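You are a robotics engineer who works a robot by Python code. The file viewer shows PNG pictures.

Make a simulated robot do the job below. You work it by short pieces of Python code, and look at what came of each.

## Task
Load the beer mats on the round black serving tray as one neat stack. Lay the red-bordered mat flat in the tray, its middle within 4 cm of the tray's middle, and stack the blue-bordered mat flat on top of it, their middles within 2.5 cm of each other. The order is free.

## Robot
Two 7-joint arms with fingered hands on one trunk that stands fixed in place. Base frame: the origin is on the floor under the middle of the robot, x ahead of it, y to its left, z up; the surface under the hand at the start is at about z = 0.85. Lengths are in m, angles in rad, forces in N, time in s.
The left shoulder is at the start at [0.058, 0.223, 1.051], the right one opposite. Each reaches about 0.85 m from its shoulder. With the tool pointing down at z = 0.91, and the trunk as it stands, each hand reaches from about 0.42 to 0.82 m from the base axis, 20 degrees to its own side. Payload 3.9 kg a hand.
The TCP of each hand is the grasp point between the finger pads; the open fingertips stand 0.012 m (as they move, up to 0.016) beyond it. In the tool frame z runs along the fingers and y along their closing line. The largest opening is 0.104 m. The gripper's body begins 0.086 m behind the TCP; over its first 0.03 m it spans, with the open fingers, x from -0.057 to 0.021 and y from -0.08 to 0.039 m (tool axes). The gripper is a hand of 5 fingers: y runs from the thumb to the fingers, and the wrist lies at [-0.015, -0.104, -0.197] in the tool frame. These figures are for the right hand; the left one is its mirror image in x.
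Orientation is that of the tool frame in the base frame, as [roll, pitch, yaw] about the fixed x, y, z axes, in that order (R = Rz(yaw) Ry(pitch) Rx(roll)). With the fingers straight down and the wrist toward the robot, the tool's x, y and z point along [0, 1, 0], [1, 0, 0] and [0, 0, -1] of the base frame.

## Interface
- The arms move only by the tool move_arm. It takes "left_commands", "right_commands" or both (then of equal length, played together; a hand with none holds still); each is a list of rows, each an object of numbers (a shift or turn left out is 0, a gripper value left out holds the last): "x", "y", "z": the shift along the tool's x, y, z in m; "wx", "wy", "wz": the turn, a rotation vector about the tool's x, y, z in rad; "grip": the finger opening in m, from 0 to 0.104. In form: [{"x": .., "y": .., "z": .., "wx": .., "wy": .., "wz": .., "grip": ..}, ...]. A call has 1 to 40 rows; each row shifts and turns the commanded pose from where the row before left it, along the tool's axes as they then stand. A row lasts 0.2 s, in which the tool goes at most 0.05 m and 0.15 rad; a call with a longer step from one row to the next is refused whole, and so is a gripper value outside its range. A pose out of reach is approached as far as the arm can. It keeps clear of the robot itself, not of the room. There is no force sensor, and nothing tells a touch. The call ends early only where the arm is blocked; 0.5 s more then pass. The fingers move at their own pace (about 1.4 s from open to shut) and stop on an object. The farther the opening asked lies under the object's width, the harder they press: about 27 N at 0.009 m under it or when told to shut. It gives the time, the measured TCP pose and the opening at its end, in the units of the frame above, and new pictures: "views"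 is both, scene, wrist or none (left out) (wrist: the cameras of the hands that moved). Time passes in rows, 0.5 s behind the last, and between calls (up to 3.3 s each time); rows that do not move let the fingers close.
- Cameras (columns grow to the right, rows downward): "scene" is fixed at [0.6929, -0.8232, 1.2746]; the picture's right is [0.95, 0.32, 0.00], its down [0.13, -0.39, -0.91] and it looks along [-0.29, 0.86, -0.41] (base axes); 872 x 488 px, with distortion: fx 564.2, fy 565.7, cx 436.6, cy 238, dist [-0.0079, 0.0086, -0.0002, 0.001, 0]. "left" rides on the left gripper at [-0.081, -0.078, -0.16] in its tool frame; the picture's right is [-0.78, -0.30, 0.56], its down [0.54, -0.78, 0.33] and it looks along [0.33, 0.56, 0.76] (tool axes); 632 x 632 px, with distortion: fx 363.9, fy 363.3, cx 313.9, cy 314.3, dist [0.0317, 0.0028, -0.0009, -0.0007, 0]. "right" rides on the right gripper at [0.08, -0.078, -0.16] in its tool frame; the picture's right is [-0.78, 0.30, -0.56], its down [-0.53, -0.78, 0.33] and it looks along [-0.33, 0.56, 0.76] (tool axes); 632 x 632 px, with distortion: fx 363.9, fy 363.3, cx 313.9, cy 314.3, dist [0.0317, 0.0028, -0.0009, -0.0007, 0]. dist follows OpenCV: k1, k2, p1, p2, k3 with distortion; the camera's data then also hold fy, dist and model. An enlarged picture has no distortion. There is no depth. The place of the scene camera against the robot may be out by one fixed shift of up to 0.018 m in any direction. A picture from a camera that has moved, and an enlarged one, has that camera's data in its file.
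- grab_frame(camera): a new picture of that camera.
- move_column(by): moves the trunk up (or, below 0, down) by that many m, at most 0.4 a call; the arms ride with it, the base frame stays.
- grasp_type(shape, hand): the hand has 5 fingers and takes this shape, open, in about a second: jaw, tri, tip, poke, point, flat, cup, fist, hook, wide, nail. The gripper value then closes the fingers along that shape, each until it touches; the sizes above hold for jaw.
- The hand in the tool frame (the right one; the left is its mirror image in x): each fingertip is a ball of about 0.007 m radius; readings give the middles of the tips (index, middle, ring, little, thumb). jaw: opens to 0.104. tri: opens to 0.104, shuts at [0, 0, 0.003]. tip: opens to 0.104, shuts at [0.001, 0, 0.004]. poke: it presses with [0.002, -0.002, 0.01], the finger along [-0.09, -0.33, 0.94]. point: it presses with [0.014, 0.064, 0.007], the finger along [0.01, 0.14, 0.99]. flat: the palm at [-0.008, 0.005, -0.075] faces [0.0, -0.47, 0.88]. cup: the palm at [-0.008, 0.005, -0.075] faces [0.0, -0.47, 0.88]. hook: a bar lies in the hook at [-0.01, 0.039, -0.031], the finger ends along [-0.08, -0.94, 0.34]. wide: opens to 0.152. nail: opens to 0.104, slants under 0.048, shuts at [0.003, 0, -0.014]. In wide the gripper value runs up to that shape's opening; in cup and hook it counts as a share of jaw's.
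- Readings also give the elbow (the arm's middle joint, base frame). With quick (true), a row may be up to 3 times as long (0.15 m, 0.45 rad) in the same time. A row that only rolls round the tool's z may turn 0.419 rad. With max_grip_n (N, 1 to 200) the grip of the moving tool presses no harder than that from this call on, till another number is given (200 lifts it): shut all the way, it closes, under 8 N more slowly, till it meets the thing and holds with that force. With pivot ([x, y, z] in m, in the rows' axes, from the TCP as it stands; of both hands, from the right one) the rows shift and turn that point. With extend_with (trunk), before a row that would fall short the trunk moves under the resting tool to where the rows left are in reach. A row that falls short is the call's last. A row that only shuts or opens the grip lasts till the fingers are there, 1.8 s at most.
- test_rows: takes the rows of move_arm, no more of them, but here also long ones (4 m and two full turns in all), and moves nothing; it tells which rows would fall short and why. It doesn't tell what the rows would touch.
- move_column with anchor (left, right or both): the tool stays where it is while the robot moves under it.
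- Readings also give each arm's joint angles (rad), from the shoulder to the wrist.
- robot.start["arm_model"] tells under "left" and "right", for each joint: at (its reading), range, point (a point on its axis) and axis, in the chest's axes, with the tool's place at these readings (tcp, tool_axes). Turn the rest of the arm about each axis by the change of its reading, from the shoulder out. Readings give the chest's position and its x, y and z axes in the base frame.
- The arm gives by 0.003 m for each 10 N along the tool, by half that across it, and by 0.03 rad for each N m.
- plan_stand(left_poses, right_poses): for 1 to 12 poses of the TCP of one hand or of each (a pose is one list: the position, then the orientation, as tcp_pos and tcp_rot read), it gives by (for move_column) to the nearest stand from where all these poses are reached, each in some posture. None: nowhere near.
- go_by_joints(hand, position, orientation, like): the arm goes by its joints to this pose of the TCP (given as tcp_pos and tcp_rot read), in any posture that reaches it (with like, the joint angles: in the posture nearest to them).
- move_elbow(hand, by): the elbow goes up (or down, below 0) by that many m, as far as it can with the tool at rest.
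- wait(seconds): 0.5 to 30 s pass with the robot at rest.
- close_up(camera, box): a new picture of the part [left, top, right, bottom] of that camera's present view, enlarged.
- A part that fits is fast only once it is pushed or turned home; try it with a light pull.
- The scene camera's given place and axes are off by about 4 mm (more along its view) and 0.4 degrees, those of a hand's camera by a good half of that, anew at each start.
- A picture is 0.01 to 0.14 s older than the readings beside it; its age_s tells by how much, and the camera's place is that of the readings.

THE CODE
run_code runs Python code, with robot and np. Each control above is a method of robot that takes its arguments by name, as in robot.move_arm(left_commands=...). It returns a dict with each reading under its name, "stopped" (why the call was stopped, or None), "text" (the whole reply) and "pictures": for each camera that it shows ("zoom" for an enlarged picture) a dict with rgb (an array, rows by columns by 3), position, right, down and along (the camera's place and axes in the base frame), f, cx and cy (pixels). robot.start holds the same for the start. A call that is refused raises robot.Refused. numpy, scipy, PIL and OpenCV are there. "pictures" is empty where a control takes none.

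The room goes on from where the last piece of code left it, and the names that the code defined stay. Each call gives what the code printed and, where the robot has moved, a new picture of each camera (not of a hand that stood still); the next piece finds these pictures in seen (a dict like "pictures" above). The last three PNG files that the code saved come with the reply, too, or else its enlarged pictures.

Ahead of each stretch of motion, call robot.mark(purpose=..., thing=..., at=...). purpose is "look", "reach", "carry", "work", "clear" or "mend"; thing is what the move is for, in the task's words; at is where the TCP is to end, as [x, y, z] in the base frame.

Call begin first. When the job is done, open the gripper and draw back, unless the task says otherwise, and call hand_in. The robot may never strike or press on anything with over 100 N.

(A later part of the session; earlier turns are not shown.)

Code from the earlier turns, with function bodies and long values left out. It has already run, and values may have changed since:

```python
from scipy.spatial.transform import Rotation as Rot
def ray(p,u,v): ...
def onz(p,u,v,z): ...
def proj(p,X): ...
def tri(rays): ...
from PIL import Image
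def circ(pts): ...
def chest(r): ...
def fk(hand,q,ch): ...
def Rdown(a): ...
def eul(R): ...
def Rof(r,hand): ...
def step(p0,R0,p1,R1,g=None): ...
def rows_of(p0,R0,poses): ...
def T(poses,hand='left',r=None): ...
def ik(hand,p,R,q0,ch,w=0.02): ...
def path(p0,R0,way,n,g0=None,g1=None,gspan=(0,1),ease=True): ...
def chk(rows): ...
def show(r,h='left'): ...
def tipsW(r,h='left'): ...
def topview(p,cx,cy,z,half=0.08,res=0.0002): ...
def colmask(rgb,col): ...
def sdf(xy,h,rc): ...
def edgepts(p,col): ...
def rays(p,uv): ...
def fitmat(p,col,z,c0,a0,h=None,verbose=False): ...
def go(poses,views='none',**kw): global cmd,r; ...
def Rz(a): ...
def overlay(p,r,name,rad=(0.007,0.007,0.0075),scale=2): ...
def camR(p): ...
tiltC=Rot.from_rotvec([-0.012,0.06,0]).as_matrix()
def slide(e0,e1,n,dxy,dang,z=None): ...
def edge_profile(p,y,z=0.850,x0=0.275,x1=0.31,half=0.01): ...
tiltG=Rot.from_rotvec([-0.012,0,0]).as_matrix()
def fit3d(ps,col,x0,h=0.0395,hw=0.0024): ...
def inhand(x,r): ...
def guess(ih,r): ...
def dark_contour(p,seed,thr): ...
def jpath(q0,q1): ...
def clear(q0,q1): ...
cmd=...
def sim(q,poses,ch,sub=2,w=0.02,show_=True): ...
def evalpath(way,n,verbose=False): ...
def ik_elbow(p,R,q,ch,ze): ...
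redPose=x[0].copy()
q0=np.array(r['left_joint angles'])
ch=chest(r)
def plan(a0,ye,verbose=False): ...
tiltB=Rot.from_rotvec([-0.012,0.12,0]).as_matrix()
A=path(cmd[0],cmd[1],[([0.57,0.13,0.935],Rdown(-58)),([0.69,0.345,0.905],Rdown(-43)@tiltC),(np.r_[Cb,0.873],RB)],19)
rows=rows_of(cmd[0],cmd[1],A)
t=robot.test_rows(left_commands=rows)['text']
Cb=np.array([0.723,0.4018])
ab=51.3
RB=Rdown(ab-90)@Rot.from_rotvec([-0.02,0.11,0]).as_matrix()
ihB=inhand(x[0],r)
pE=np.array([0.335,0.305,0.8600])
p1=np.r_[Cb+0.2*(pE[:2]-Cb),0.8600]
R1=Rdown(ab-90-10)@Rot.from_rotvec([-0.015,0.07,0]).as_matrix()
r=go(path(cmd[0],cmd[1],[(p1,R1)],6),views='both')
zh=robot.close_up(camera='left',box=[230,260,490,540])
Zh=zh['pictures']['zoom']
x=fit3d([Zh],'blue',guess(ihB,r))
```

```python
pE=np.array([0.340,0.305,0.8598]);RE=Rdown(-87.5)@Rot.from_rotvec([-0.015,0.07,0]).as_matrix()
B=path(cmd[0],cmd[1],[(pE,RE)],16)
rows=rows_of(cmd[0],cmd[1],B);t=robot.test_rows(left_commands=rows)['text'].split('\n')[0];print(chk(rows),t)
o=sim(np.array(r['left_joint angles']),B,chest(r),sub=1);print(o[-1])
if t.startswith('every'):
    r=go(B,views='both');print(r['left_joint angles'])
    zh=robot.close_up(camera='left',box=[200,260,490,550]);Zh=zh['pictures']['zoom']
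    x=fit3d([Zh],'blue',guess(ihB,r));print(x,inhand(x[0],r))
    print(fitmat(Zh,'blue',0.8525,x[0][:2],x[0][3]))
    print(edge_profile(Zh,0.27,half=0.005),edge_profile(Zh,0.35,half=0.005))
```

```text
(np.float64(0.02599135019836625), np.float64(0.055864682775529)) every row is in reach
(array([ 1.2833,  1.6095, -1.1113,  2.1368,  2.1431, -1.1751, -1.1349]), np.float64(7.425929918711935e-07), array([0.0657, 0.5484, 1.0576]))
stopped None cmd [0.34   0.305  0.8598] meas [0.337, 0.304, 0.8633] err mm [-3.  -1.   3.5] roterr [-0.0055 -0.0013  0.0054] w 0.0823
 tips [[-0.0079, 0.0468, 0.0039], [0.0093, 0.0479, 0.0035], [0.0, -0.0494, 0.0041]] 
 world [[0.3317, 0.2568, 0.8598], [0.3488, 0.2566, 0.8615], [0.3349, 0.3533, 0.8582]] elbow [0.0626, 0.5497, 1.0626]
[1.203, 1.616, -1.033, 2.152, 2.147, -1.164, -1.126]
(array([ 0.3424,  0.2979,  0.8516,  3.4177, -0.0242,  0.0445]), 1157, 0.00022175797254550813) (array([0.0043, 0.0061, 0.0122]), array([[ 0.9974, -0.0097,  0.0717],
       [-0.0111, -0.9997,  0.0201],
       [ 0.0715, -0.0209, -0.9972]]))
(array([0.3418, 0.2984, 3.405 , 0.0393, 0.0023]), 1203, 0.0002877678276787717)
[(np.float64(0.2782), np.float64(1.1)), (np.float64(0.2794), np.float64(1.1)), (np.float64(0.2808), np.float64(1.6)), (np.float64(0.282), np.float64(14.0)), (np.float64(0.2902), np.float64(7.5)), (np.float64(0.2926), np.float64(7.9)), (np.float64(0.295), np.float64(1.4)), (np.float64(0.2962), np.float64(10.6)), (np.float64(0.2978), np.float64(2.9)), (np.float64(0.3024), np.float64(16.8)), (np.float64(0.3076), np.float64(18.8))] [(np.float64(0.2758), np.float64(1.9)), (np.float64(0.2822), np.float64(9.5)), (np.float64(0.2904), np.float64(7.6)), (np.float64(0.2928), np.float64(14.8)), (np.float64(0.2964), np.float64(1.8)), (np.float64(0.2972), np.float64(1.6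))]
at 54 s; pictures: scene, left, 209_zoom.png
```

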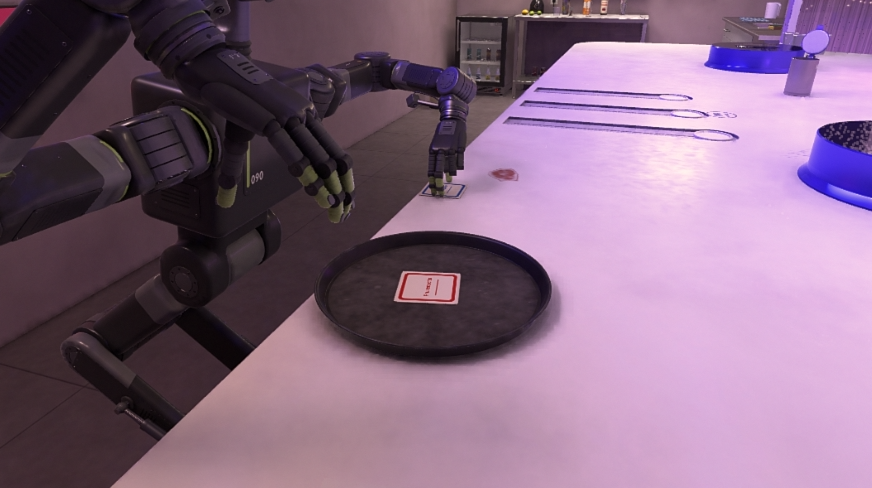

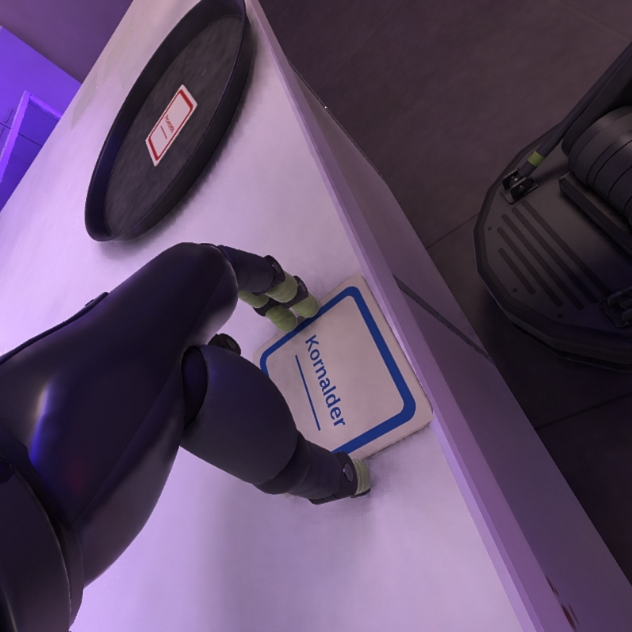

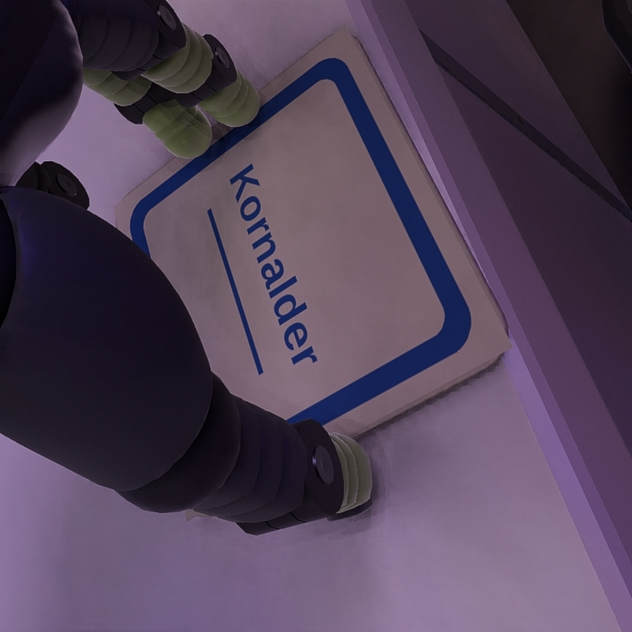

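```python
ihB=inhand(x[0],r)
pF=cmd[0]+[-0.0375,0,0.0003];RF=Rdown(-90.5)@Rot.from_rotvec([-0.008,0.015,0]).as_matrix()
r=go(path(cmd[0],cmd[1],[(pF,RF)],7),views='both');print(r['left_joint angles'])
zh=robot.close_up(camera='left',box=[200,260,490,550]);Zh=zh['pictures']['zoom']
x=fit3d([Zh],'blue',guess(ihB,r));print(x,inhand(x[0],r))
print(fitmat(Zh,'blue',0.852,x[0][:2],x[0][3]))
print(edge_profile(Zh,0.225,half=0.003),edge_profile(Zh,0.37,half=0.004))
zg=robot.close_up(camera='scene',box=[385,163,465,208]);Zg=zg['pictures']['zoom']
```

```text
stopped None cmd [0.3025 0.305  0.8601] meas [0.3021, 0.304, 0.8634] err mm [-0.4 -1.   3.3] roterr [-0.0066 -0.009   0.0045] w 0.0827
 tips [[-0.0087, 0.0481, 0.0036], [0.0093, 0.0479, 0.0035], [0.0, -0.0494, 0.0041]] 
 world [[0.2933, 0.2559, 0.8603], [0.3113, 0.256, 0.8608], [0.3024, 0.3533, 0.8586]] elbow [0.0418, 0.5502, 1.0665]
[1.302, 1.688, -1.134, 2.218, 2.197, -1.213, -1.159]
(array([  0.2703,   0.3065,   0.8768,  24.0576,  13.1572, -30.9429]), 419, 0.000427838234173535) (array([-0.0314, -0.0022, -0.0142]), array([[ 0.7939, -0.5024, -0.3426],
       [-0.3455, -0.8363,  0.4257],
       [-0.5004, -0.2196, -0.8375]]))
(array([-0.9744,  0.3378, 43.5675,  0.9235,  0.0025]), 246, 0.0007153920096740303)
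[(np.float64(0.2758), np.float64(1.8)), (np.float64(0.2772), np.float64(1.6)), (np.float64(0.2784), np.float64(5.6)), (np.float64(0.2794), np.float64(1.8)), (np.float64(0.2904), np.float64(6.1)), (np.float64(0.2934), np.float64(8.3)), (np.float64(0.2962), np.float64(10.8)), (np.float64(0.299), np.float64(4.5)), (np.float64(0.2998), np.float64(5.2)), (np.float64(0.3006), np.float64(8.0)), (np.float64(0.304), np.float64(1.0)), (np.float64(0.3082), np.float64(0.8))] [(np.float64(0.2788), np.float64(9.3)), (np.float64(0.2908), np.float64(7.5)), (np.float64(0.2938), np.float64(14.1)), (np.float64(0.298), np.float64(8.8)), (np.float64(0.3078), np.float64(1.0)), (np.float64(0.3084), np.float64(1.0)), (np.float64(0.309), np.float64(0.9))]
at 56 s; pictures: scene, left, 212_zoom.png, 213_zoom.png
```

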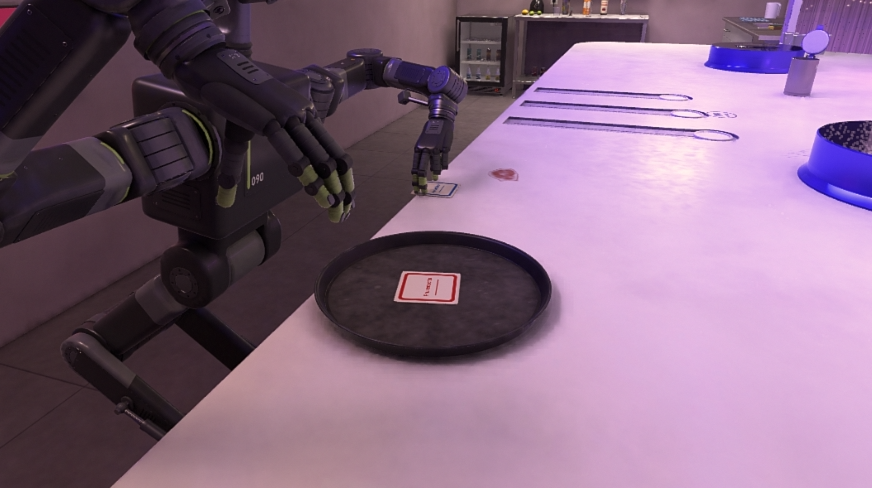

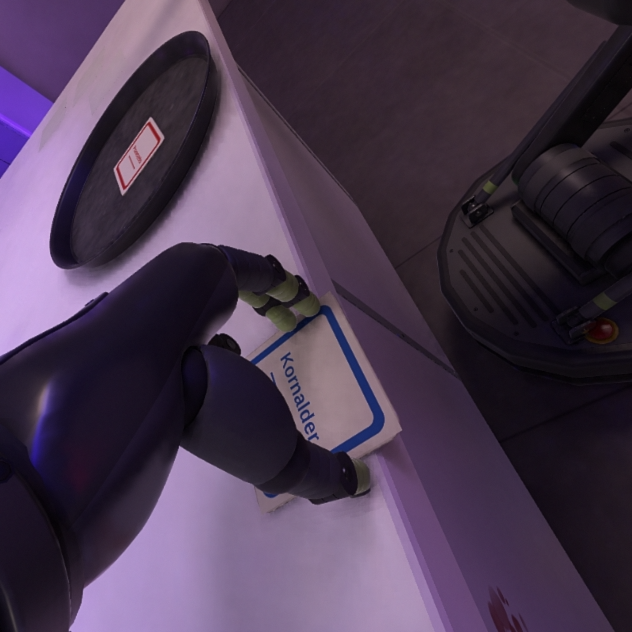

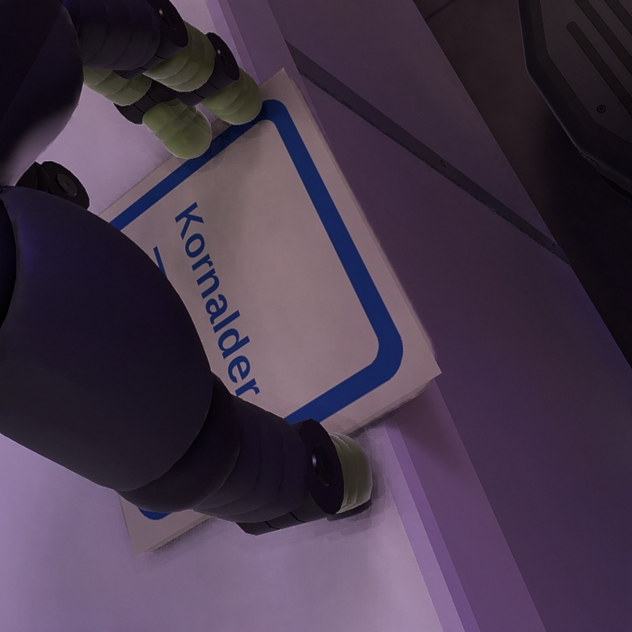

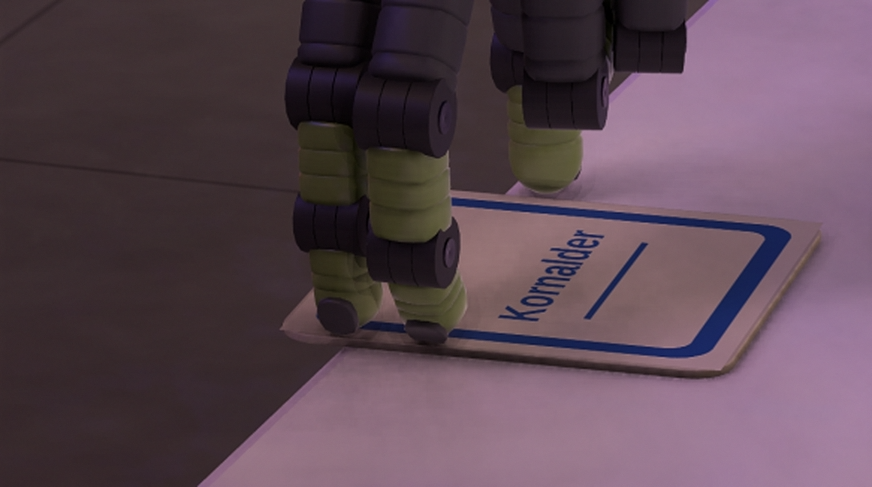

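```python
q=fitmat(Zh,'blue',0.852,[0.326,0.298],2);print(q,fit3d([Zh],'blue',[0.326,0.298,0.852,2,0,0]))
Image.fromarray(topview(Zh,0.315,0.30,0.852)).save('t.png')
```

```text
(array([0.3252, 0.2984, 3.3517, 0.0394, 0.0023]), 875, 0.00023276477977969486) (array([ 0.327 ,  0.2959,  0.8466,  2.1728, -2.9998,  1.7234]), 861, 0.00020533591205107492)
at 56 s; pictures: t.png
```

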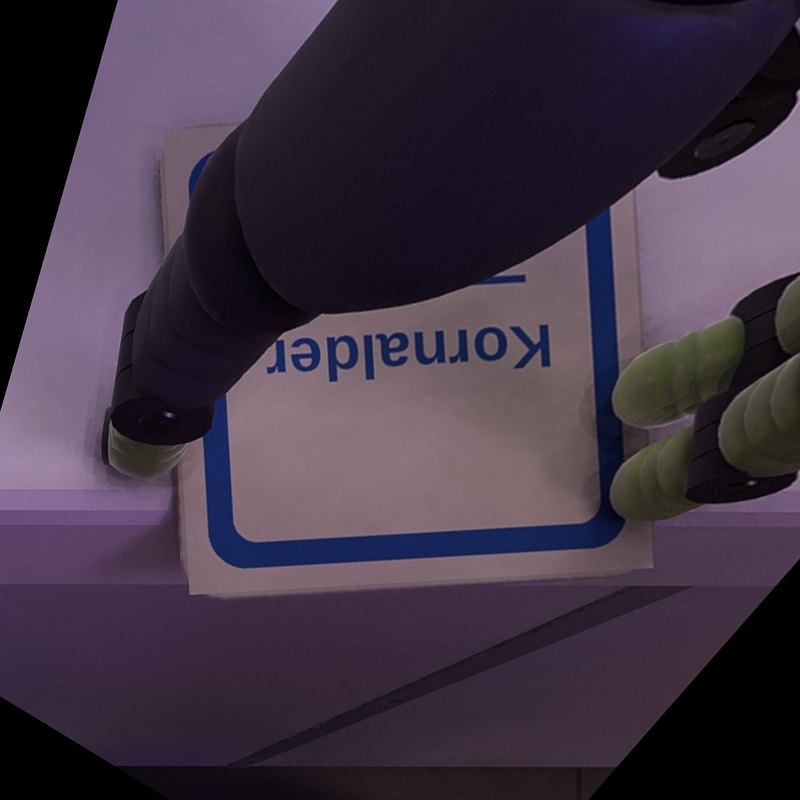

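```python
robot.mark(purpose='mend',thing='blue-bordered mat',at=[0.322,0.301,0.863])
RS=Rdown(-87)@Rot.from_rotvec([-0.012,0.10,0]).as_matrix()
pS=np.array([0.3415,0.3012,0.8605])
poses=[(cmd[0]+[0,0,0.008],cmd[1]),(np.array([0.315,0.303,0.871]),Rdown(-89)@tiltC,0.077),(np.array([0.333,0.3015,0.871]),RS),(np.r_[pS[:2],0.868],RS),(np.r_[pS[:2],0.863],RS),(pS,RS),(pS,RS)]
RS2=Rz(-3)@RS
poses+=path(pS,RS,[(pS+[-0.0205,-0.001,0],RS2)],5)
r=go(poses,views='both');print(r['left_joint angles'])
zh=robot.close_up(camera='left',box=[220,240,520,540]);Zh=zh['pictures']['zoom']
for g_ in (0.305,0.32): print(fitmat(Zh,'blue',0.852,[g_,0.298],1))
print(edge_profile(Zh,0.225,half=0.003),edge_profile(Zh,0.36,half=0.004))
zg=robot.close_up(camera='scene',box=[385,163,465,208]);Zg=zg['pictures']['zoom']
```

```text
stopped None cmd [0.321  0.3002 0.8605] meas [0.3198, 0.3004, 0.8635] err mm [-1.2  0.2  3. ] roterr [ 0.0024 -0.005   0.0006] w 0.0784
 tips [[-0.0087, 0.0446, 0.0041], [0.0085, 0.0461, 0.0052], [0.0002, -0.0473, 0.0035]] 
 world [[0.3116, 0.2558, 0.8589], [0.3288, 0.2543, 0.8597], [0.3204, 0.3477, 0.8596]] elbow [0.047, 0.5505, 1.0634]
[1.288, 1.676, -1.115, 2.227, 2.155, -1.145, -1.171]
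(array([0.3023, 0.2995, 0.1893, 0.0394, 0.0023]), 1801, 0.0002446419116293979)
(array([0.3023, 0.2995, 0.1893, 0.0394, 0.0023]), 1801, 0.00024464191176093995)
[(np.float64(0.2756), np.float64(2.0)), (np.float64(0.278), np.float64(5.8)), (np.float64(0.2896), np.float64(6.9)), (np.float64(0.2924), np.float64(10.9)), (np.float64(0.2966), np.float64(6.7))] [(np.float64(0.2784), np.float64(1.8)), (np.float64(0.283), np.float64(0.9)), (np.float64(0.2838), np.float64(1.0)), (np.float64(0.2852), np.float64(0.8)), (np.float64(0.286), np.float64(0.9)), (np.float64(0.2898), np.float64(8.1)), (np.float64(0.2928), np.float64(12.4)), (np.float64(0.297), np.float64(6.7))]
at 59 s; pictures: scene, left, 216_zoom.png, 217_zoom.png
```

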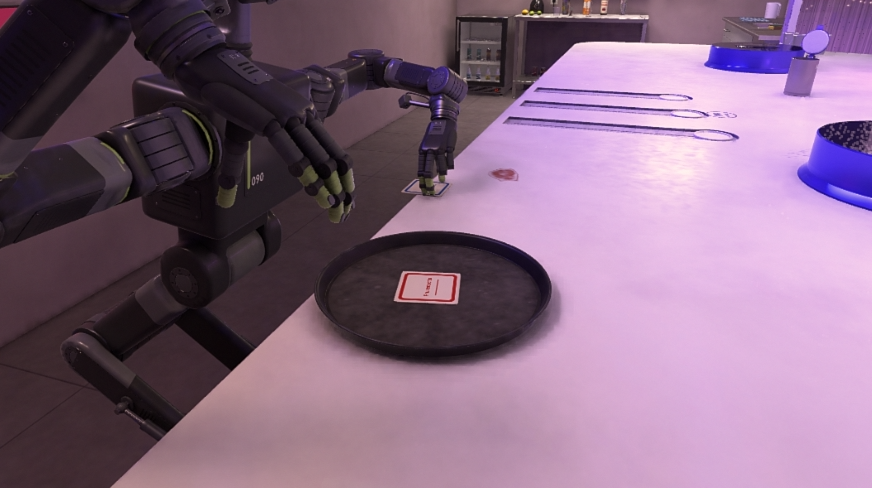

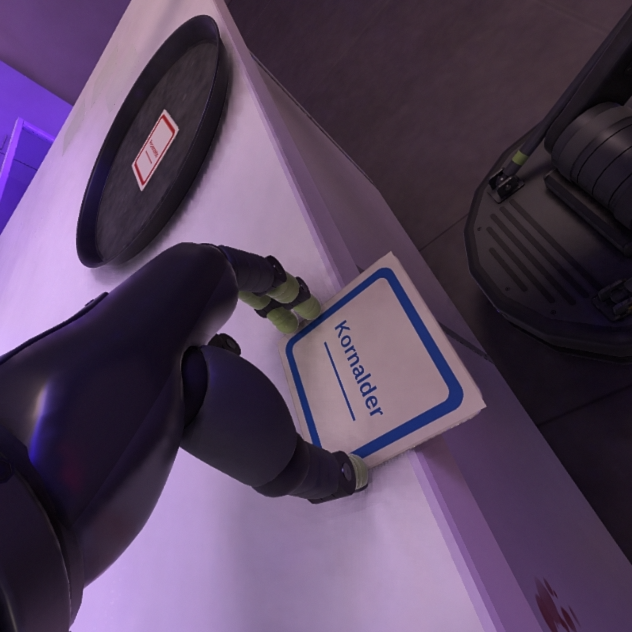

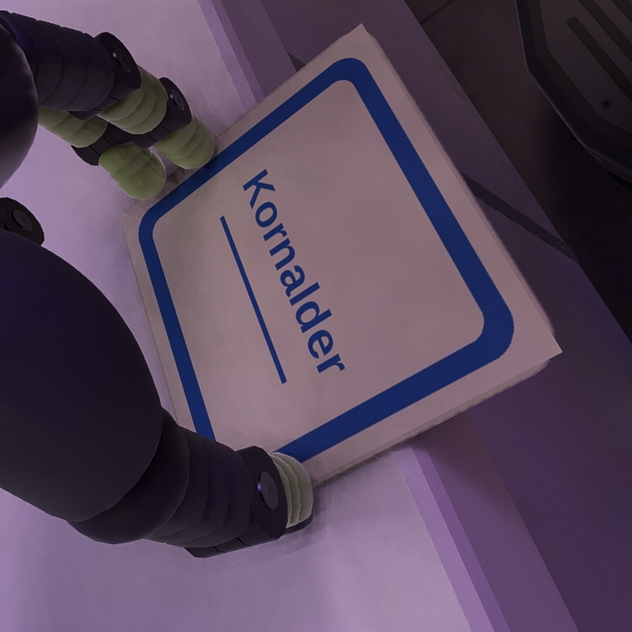

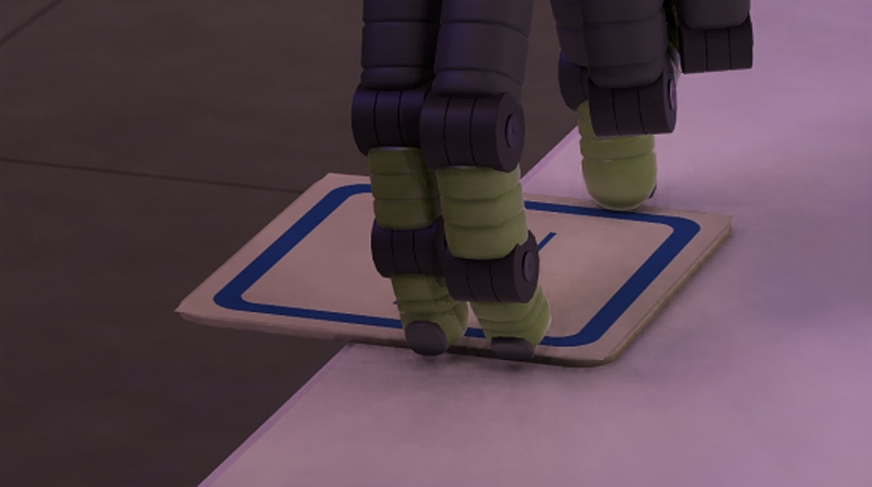

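```python
Rg=Rdown(-90)@tiltG
pg=np.array([0.2718,0.3012,0.8528])
robot.mark(purpose='reach',thing='blue-bordered mat',at=pg.tolist())
p1,RA=cmd[0].copy(),cmd[1].copy()
poses=[(p1+[0,0,0.005],RA),(p1+[0,0,0.010],RA),(np.array([0.310,0.3005,0.873]),Rdown(-90)@tiltC,0.104),(np.array([0.291,0.301,0.873]),Rg),(np.array([0.277,0.3012,0.869]),Rg),(np.r_[pg[:2],0.8645],Rg)]
r=go(poses,views='both');print(r['left_joint angles'])
zh=robot.close_up(camera='left',box=[170,260,450,540]);Zh=zh['pictures']['zoom']
qL=fitmat(Zh,'blue',0.852,[0.3023,0.2995],0);print(qL);qL=qL[0]
zg=robot.close_up(camera='scene',box=[380,163,460,208]);Zg=zg['pictures']['zoom']
overlay(Zh,r,'o.png');Image.fromarray(Zg['rgb']).save('g.png')
```

```text
stopped None cmd [0.2718 0.3012 0.8645] meas [0.2715, 0.3002, 0.8643] err mm [-0.3 -1.  -0.2] roterr [ 0.0014 -0.006   0.    ] w 0.1036
 tips [[-0.0099, 0.058, 0.0032], [0.009, 0.0586, 0.0037], [-0.0006, -0.0602, 0.0022]] 
 world [[0.2616, 0.2422, 0.8617], [0.2805, 0.2416, 0.8613], [0.2709, 0.3604, 0.8615]] elbow [0.0188, 0.5479, 1.0795]
[1.272, 1.775, -1.122, 2.304, 2.227, -1.189, -1.164]
(array([0.3005, 0.2992, 0.8014, 0.0392, 0.0023]), 1222, 0.00026749438849341177)
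[307.091  68.251] 25.995400730899703
[255.0218 105.1575] 25.20428810696899
[441.2251 547.0788] 38.94485081794241
at 61 s; pictures: scene, left, o.png, g.png
```

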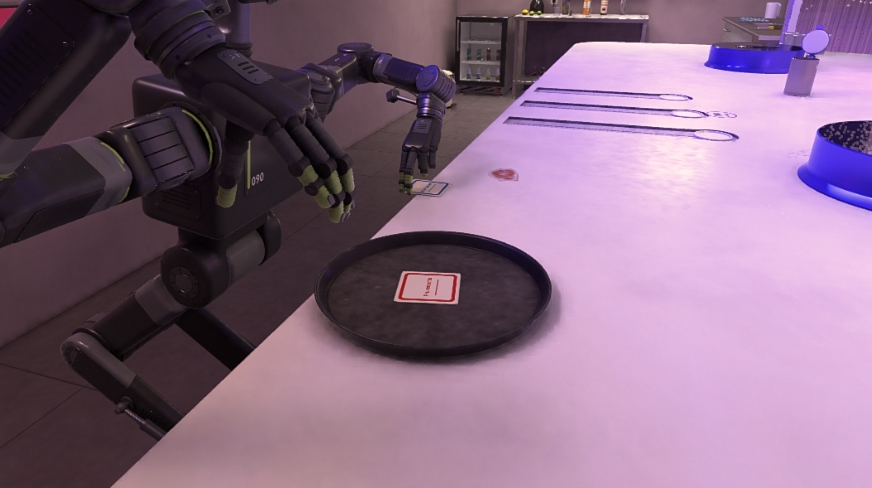

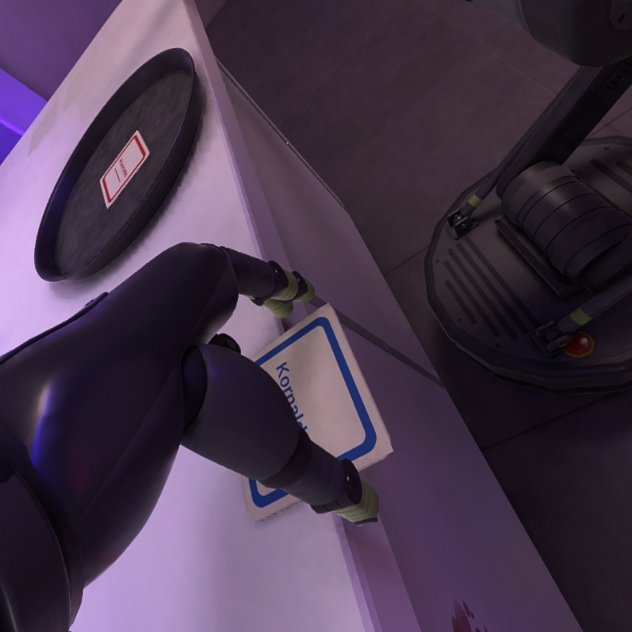

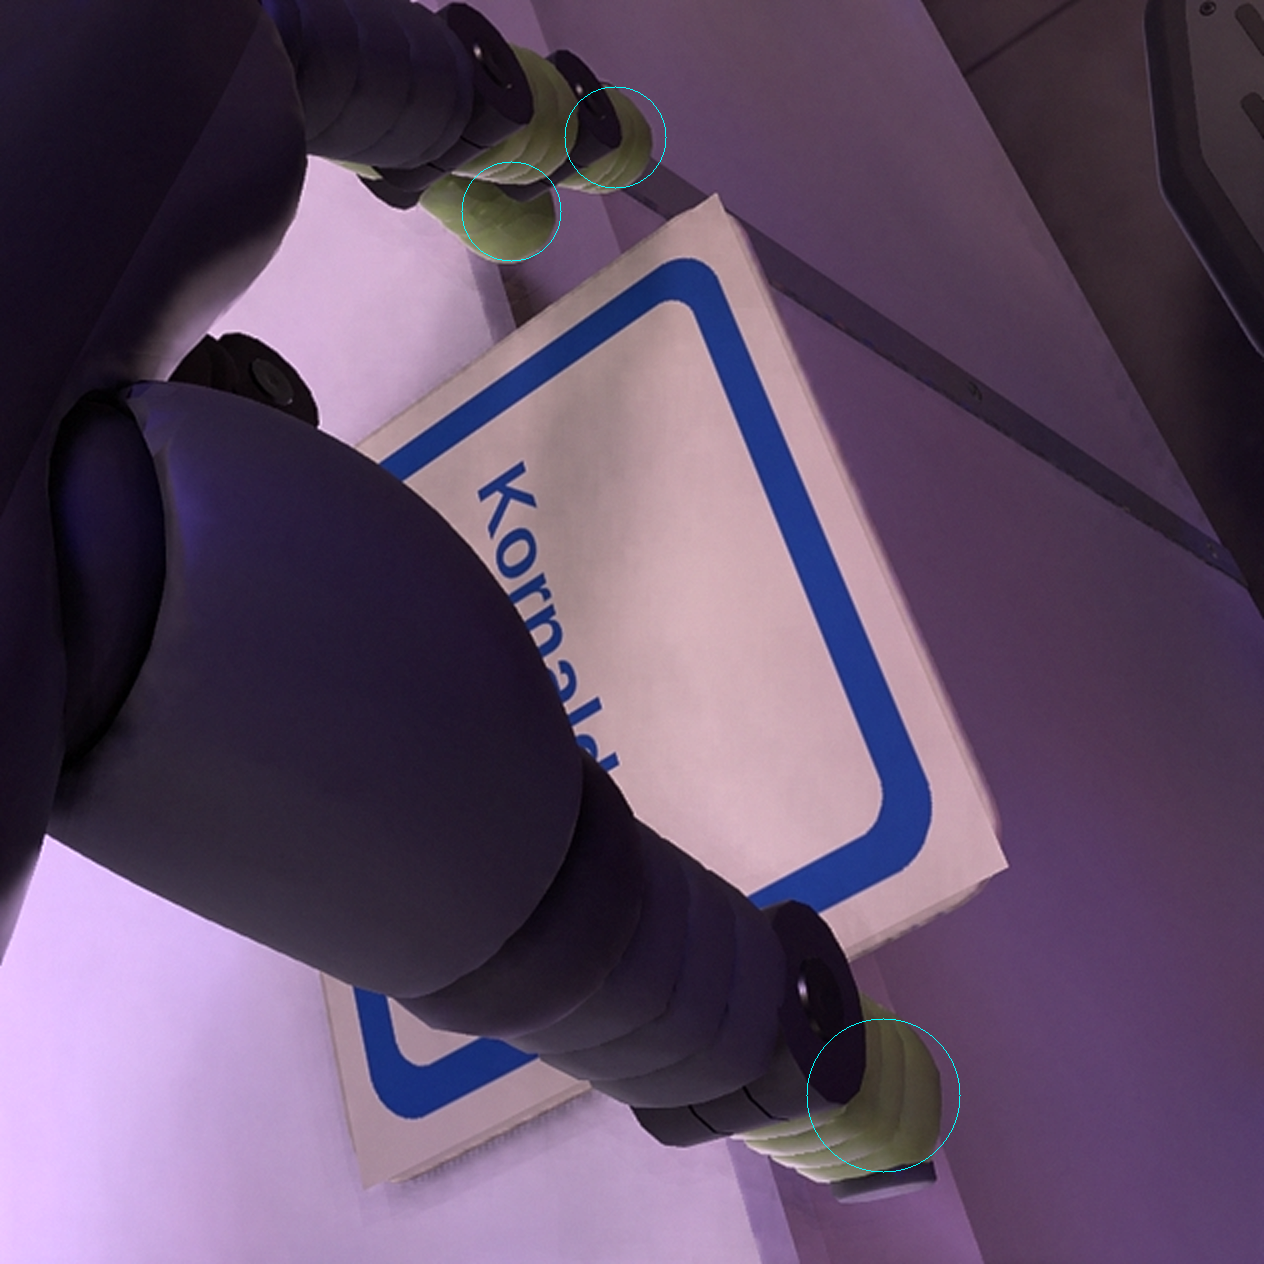

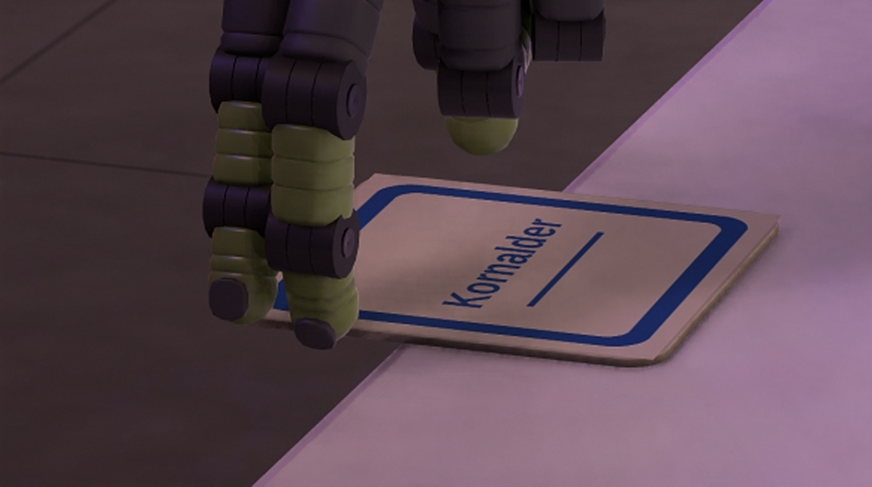

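```python
pg=np.array([0.2722,0.3012,0.8534])
r=go([(np.r_[pg[:2],0.860],Rg),(np.r_[pg[:2],0.855],Rg),(pg,Rg),(pg,Rg),(pg,Rg,0.084)],views='both',max_grip_n=5)
zh=robot.close_up(camera='left',box=[170,260,450,540]);Zh=zh['pictures']['zoom']
x=fit3d([Zh],'blue',[0.302,0.299,0.852,0.8,0,0]);print(x,inhand(x[0],r))
zg=robot.close_up(camera='scene',box=[380,163,460,208]);Zg=zg['pictures']['zoom']
```

```text
stopped None cmd [0.2722 0.3012 0.8534] meas [0.2731, 0.3007, 0.8539] err mm [ 0.9 -0.5  0.5] roterr [ 0.0014 -0.006   0.    ] w 0.0906
 tips [[-0.0095, 0.0525, 0.0035], [0.0093, 0.0525, 0.0043], [-0.0001, -0.0519, 0.0026]] 
 world [[0.2636, 0.2482, 0.8509], [0.2824, 0.2482, 0.8502], [0.273, 0.3526, 0.8507]] elbow [0.0214, 0.546, 1.078]
(array([ 0.3009,  0.2997,  0.8533, -0.1437, -0.575 , -0.8202]), 1196, 0.0002447596186117174) (array([0.0278, 0.001 , 0.0008]), array([[ 1.    ,  0.0026, -0.0083],
       [ 0.0026, -1.    ,  0.0005],
       [-0.0083, -0.0005, -1.    ]]))
at 63 s; pictures: scene, left, 224_zoom.png, 225_zoom.png
```

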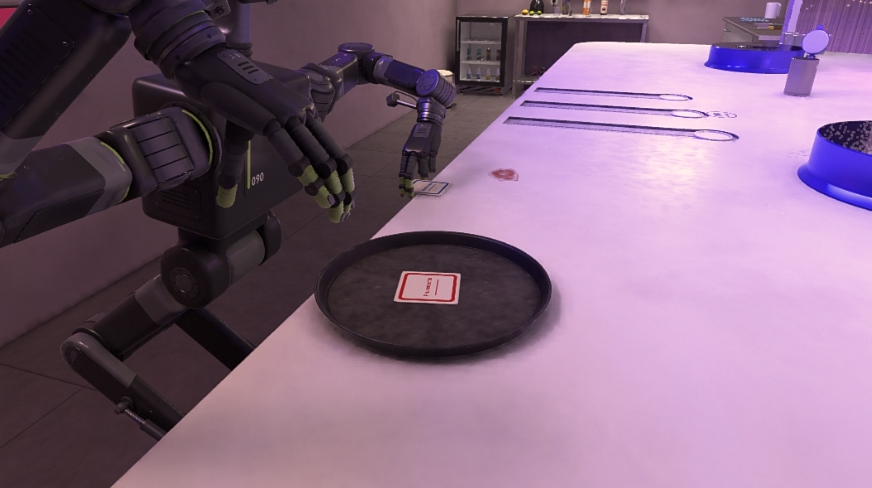

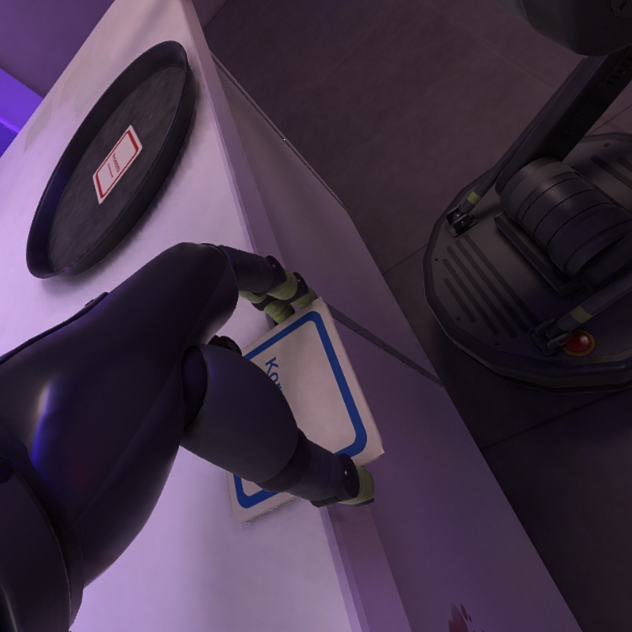

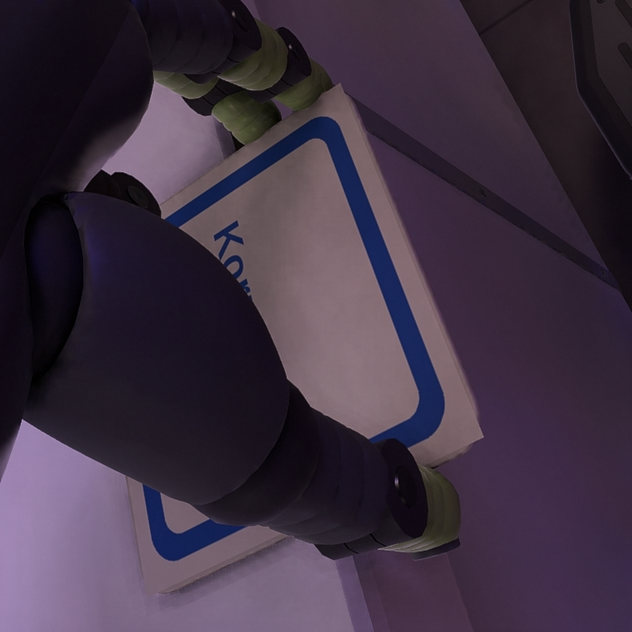

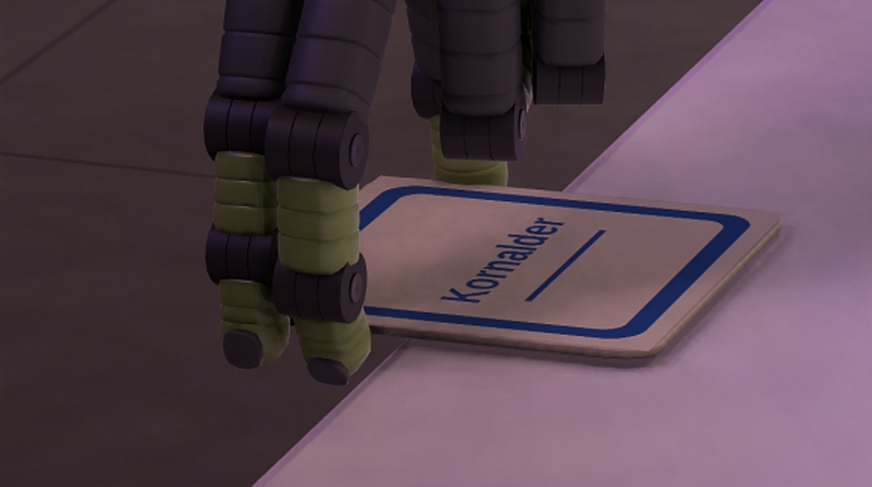

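```python
ihB=inhand(x[0],r)
aT2=-76.5;RT2=Rdown(aT2)@tiltG
pT2=np.r_[redPose[:2]-(RT2@np.array([0.029,0.002,0]))[:2],0.882]
robot.mark(purpose='carry',thing='blue-bordered mat',at=[pT2[0],pT2[1],0.867])
D=[(pg+[0,0,0.005],Rg),(pg+[0.001,0,0.012],Rg)]
D+=path(D[-1][0],Rg,[([0.305,0.278,0.888],Rdown(-89)@tiltG),([0.385,0.12,0.912],Rdown(-84)@tiltG),([0.42,-0.04,0.910],Rdown(-79)@tiltG),(pT2,RT2)],19)
rows=rows_of(cmd[0],cmd[1],D);t=robot.test_rows(left_commands=rows)['text'].split('\n')[0];print(chk(rows),t)
o=sim(np.array(r['left_joint angles']),D,chest(r),sub=1);clr=min(np.hypot(max(0.29-e[2][0],0),e[2][2]-0.85) for e in o);print(o[-1],clr)
if t.startswith('every') and clr>0.12 and max(e[1] for e in o)<0.002:
    r=go(D,views='both');print(r['left_joint angles'])
    zh=robot.close_up(camera='left',box=[170,260,450,540]);Zh=zh['pictures']['zoom']
    x=fit3d([Zh],'blue',guess(ihB,r));print(x,inhand(x[0],r))
    zg=robot.close_up(camera='scene',box=[375,245,485,315]);Zg=zg['pictures']['zoom']
```

```text
(np.float64(0.03471434760381338), np.float64(0.018210556677974117)) every row is in reach
(array([ 1.6123,  0.1901, -1.3452,  1.7236,  1.3611, -1.1375,  0.188 ]), np.float64(7.573646745366585e-07), array([0.3797, 0.2631, 1.0154])) 0.1653925460353648
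stopped None cmd [ 0.4281 -0.1383  0.882 ] meas [0.4297, -0.1396, 0.8795] err mm [ 1.645  -1.2601 -2.5   ] roterr [ 0.003  -0.0065 -0.0016] w 0.0893
 tips [[-0.0096, 0.052, 0.004], [0.0093, 0.0525, 0.0043], [-0.0004, -0.0536, 0.0027]] 
 world [[0.4325, -0.1924, 0.876], [0.451, -0.1885, 0.8758], [0.4169, -0.0876, 0.8762]] elbow [0.382, 0.2631, 1.0143]
[1.613, 0.183, -1.34, 1.731, 1.347, -1.148, 0.199]
(array([ 0.4567, -0.135 ,  0.8777, 13.279 , -0.3352, -0.8849]), 1206, 0.00021390123702968696) (array([0.0273, 0.0017, 0.002 ]), array([[ 1.    ,  0.0023, -0.0084],
       [ 0.0023, -1.    ,  0.0047],
       [-0.0084, -0.0047, -1.    ]]))
at 68 s; pictures: scene, left, 229_zoom.png, 230_zoom.png
```

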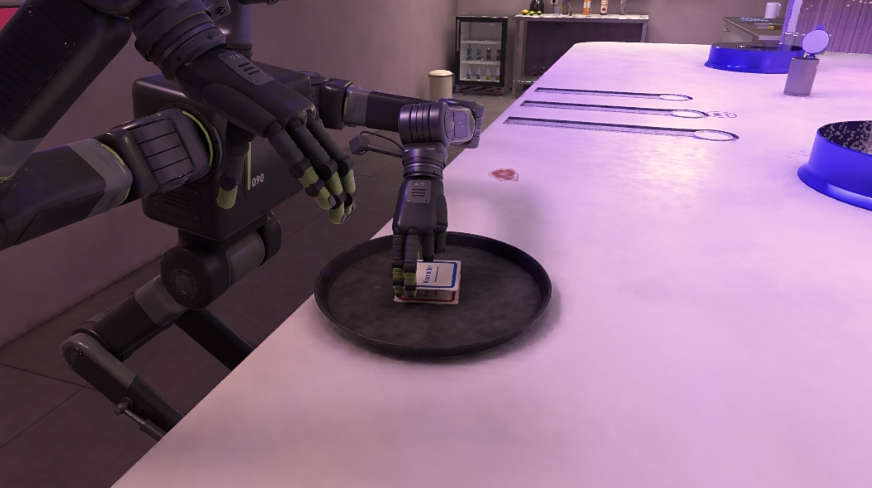

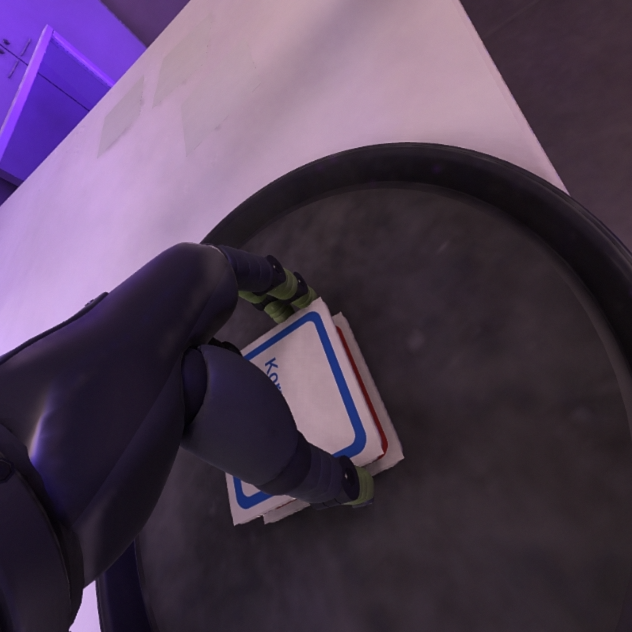

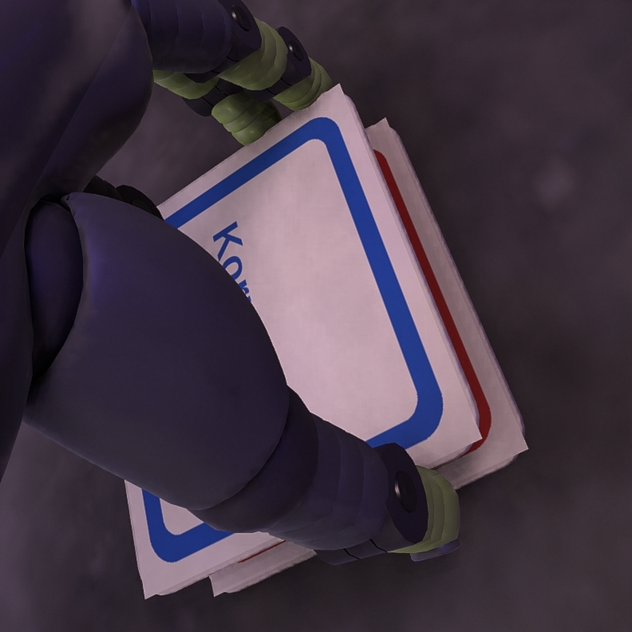

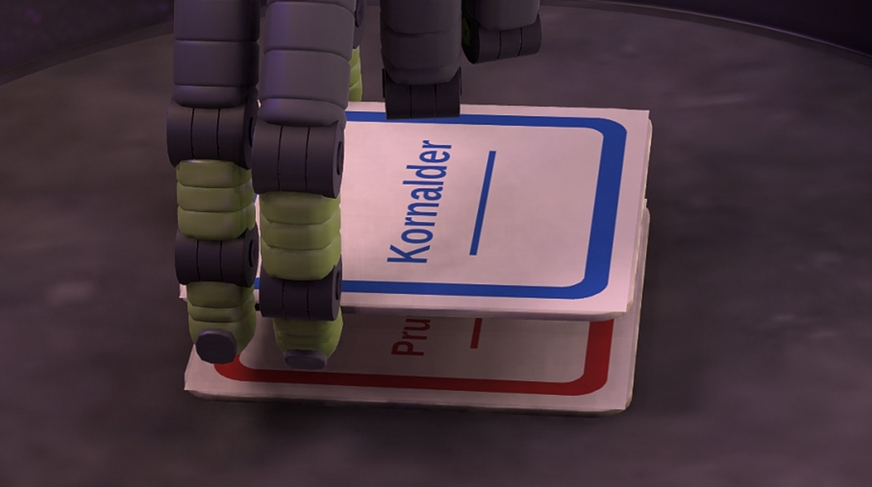

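```python
cs=[onz(Zh,*p,0.856) for p in [(386,118),(527,449),(215,596)]];cR=(cs[0]+cs[2])/2;print(cs,cR)
dxy=np.clip((cR[:2]+redPose[:2])/2-x[0][:2],-0.003,0.003);print(dxy)
RP=Rdown(aT2)@Rot.from_rotvec([-0.008,-0.055,0]).as_matrix()
pP=np.r_[cmd[0][:2]+dxy,0.868]
r=go(path(cmd[0],cmd[1],[(pP,RP)],5),views='both')
zh=robot.close_up(camera='left',box=[170,260,450,540]);Zh=zh['pictures']['zoom']
x=fit3d([Zh],'blue',guess(ihB,r));print(x,inhand(x[0],r))
zg=robot.close_up(camera='scene',box=[375,250,485,320]);Zg=zg['pictures']['zoom']
```

```text
[array([ 0.4208, -0.1885,  0.856 ]), array([ 0.3998, -0.0991,  0.856 ]), array([ 0.4891, -0.0777,  0.856 ])] [ 0.455  -0.1331  0.856 ]
[-0.0009  0.0017]
stopped None cmd [ 0.4272 -0.1367  0.868 ] meas [0.4283, -0.1376, 0.8673] err mm [ 1.1097 -0.9293 -0.7   ] roterr [ 0.004  -0.0021 -0.0016] w 0.089
 tips [[-0.0096, 0.052, 0.004], [0.0093, 0.0525, 0.0043], [-0.0004, -0.0536, 0.0027]] 
 world [[0.4308, -0.1905, 0.864], [0.4493, -0.1866, 0.8628], [0.4153, -0.0856, 0.8644]] elbow [0.3805, 0.265, 1.0004]
(array([ 0.457 , -0.1331,  0.863 , 13.2847, -0.3028,  2.2357]), 1209, 0.00020803127197854197) (array([0.0292, 0.0023, 0.0028]), array([[ 0.9999,  0.0022, -0.013 ],
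       [ 0.0022, -1.    , -0.0006],
       [-0.013 ,  0.0006, -0.9999]]))
at 70 s; pictures: scene, left, 233_zoom.png, 234_zoom.png
```

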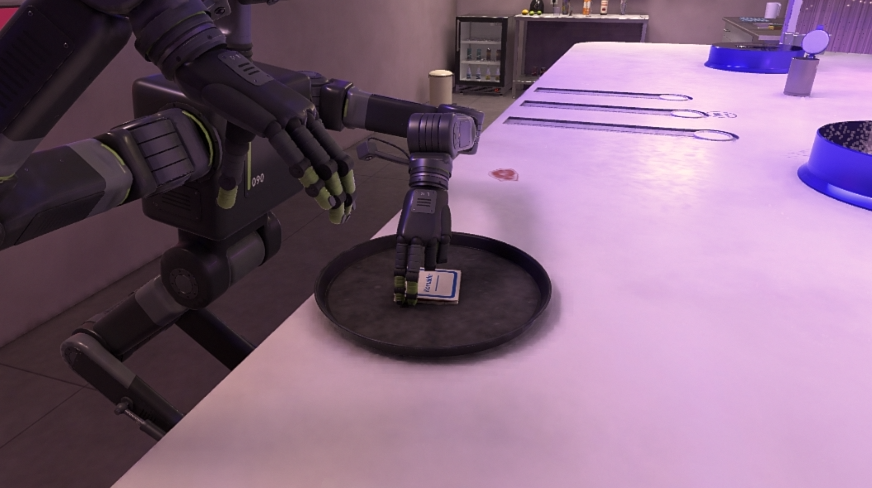

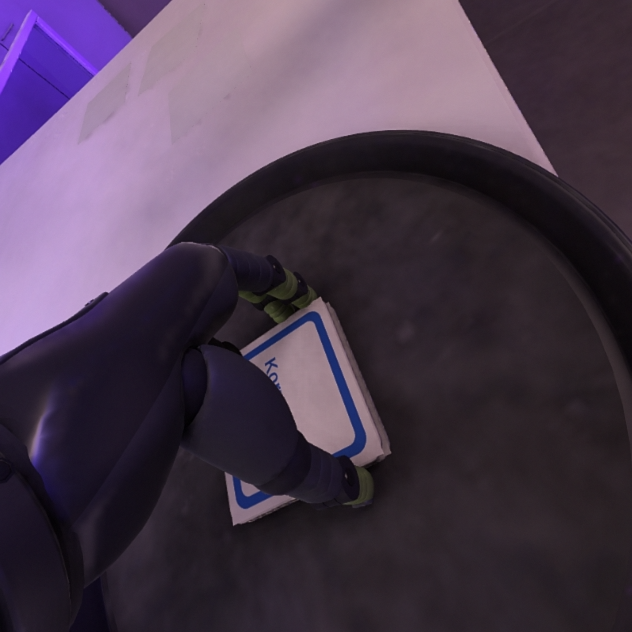

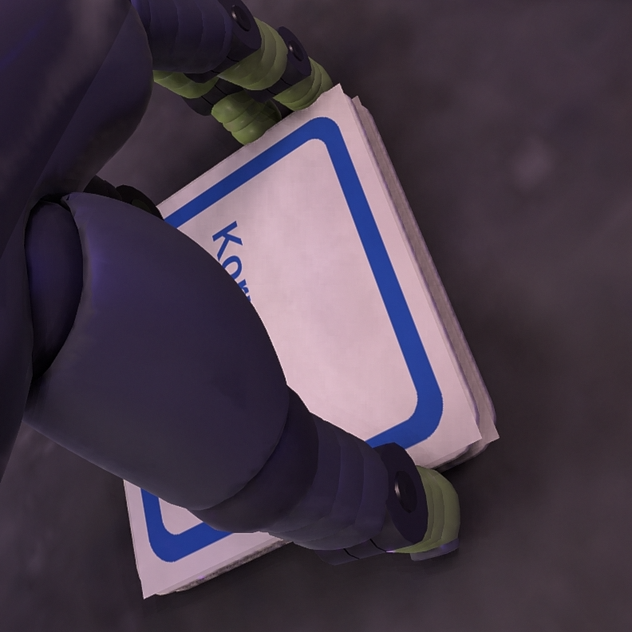

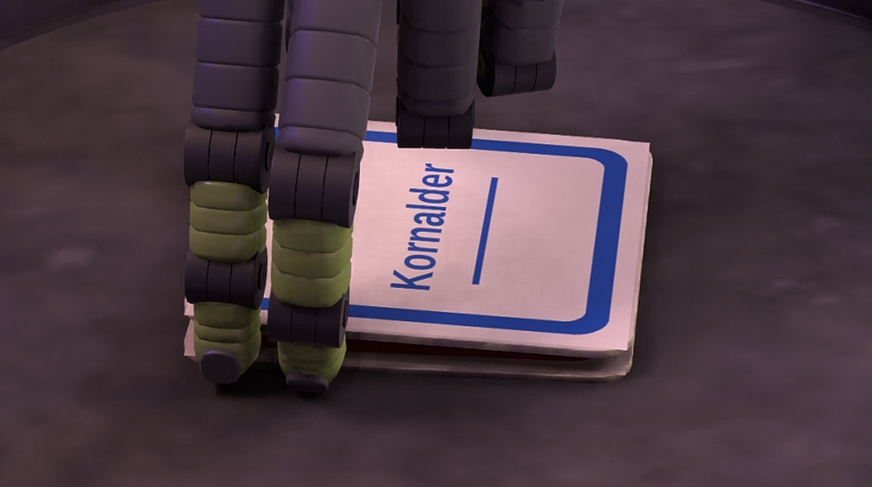

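```python
pP2=pP+[-0.0005,0,-0.001]
pend=np.array([0.44,0.08,1.0])
robot.mark(purpose='clear',thing='blue-bordered mat',at=pend.tolist())
poses=[(pP2,RP),(pP2,RP,0.104),(pP2,RP,0.104)]+path(pP2,RP,[(pP2+[0,0,0.025],RP),(np.array([0.432,-0.09,0.94]),Rdown(-73)),(pend,Rdown(-62))],11)
rows=rows_of(cmd[0],cmd[1],poses);print(chk(rows),robot.test_rows(left_commands=rows)['text'].split('\n')[0])
r=go(poses,views='both')
zg=robot.close_up(camera='scene',box=[375,255,485,320]);Zg=zg['pictures']['zoom']
zt=robot.close_up(camera='scene',box=[300,215,570,370]);Zt=zt['pictures']['zoom']
print(fitmat(Zg,'blue',0.8585,[0.447,-0.125],13))
```

```text
(np.float64(0.032802108208908616), np.float64(0.0363673726877756)) every row is in reach
stopped None cmd [0.44 0.08 1.  ] meas [0.4397, 0.0792, 0.9992] err mm [-0.3 -0.8 -0.8] roterr [ 0.0059 -0.0014 -0.0027] w 0.0998
 tips [[-0.0097, 0.0592, 0.0032], [0.0089, 0.059, 0.0036], [0.0002, -0.0593, 0.0015]] 
 world [[0.4588, 0.0223, 0.9957], [0.4751, 0.0312, 0.9954], [0.4122, 0.1317, 0.998]] elbow [0.3098, 0.4323, 1.0629]
(array([ 0.4424, -0.1207, 13.6665,  0.039 ,  0.0021]), 2205, 0.00028415077043725446)
at 74 s; pictures: scene, left, 238_zoom.png, 239_zoom.png
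```

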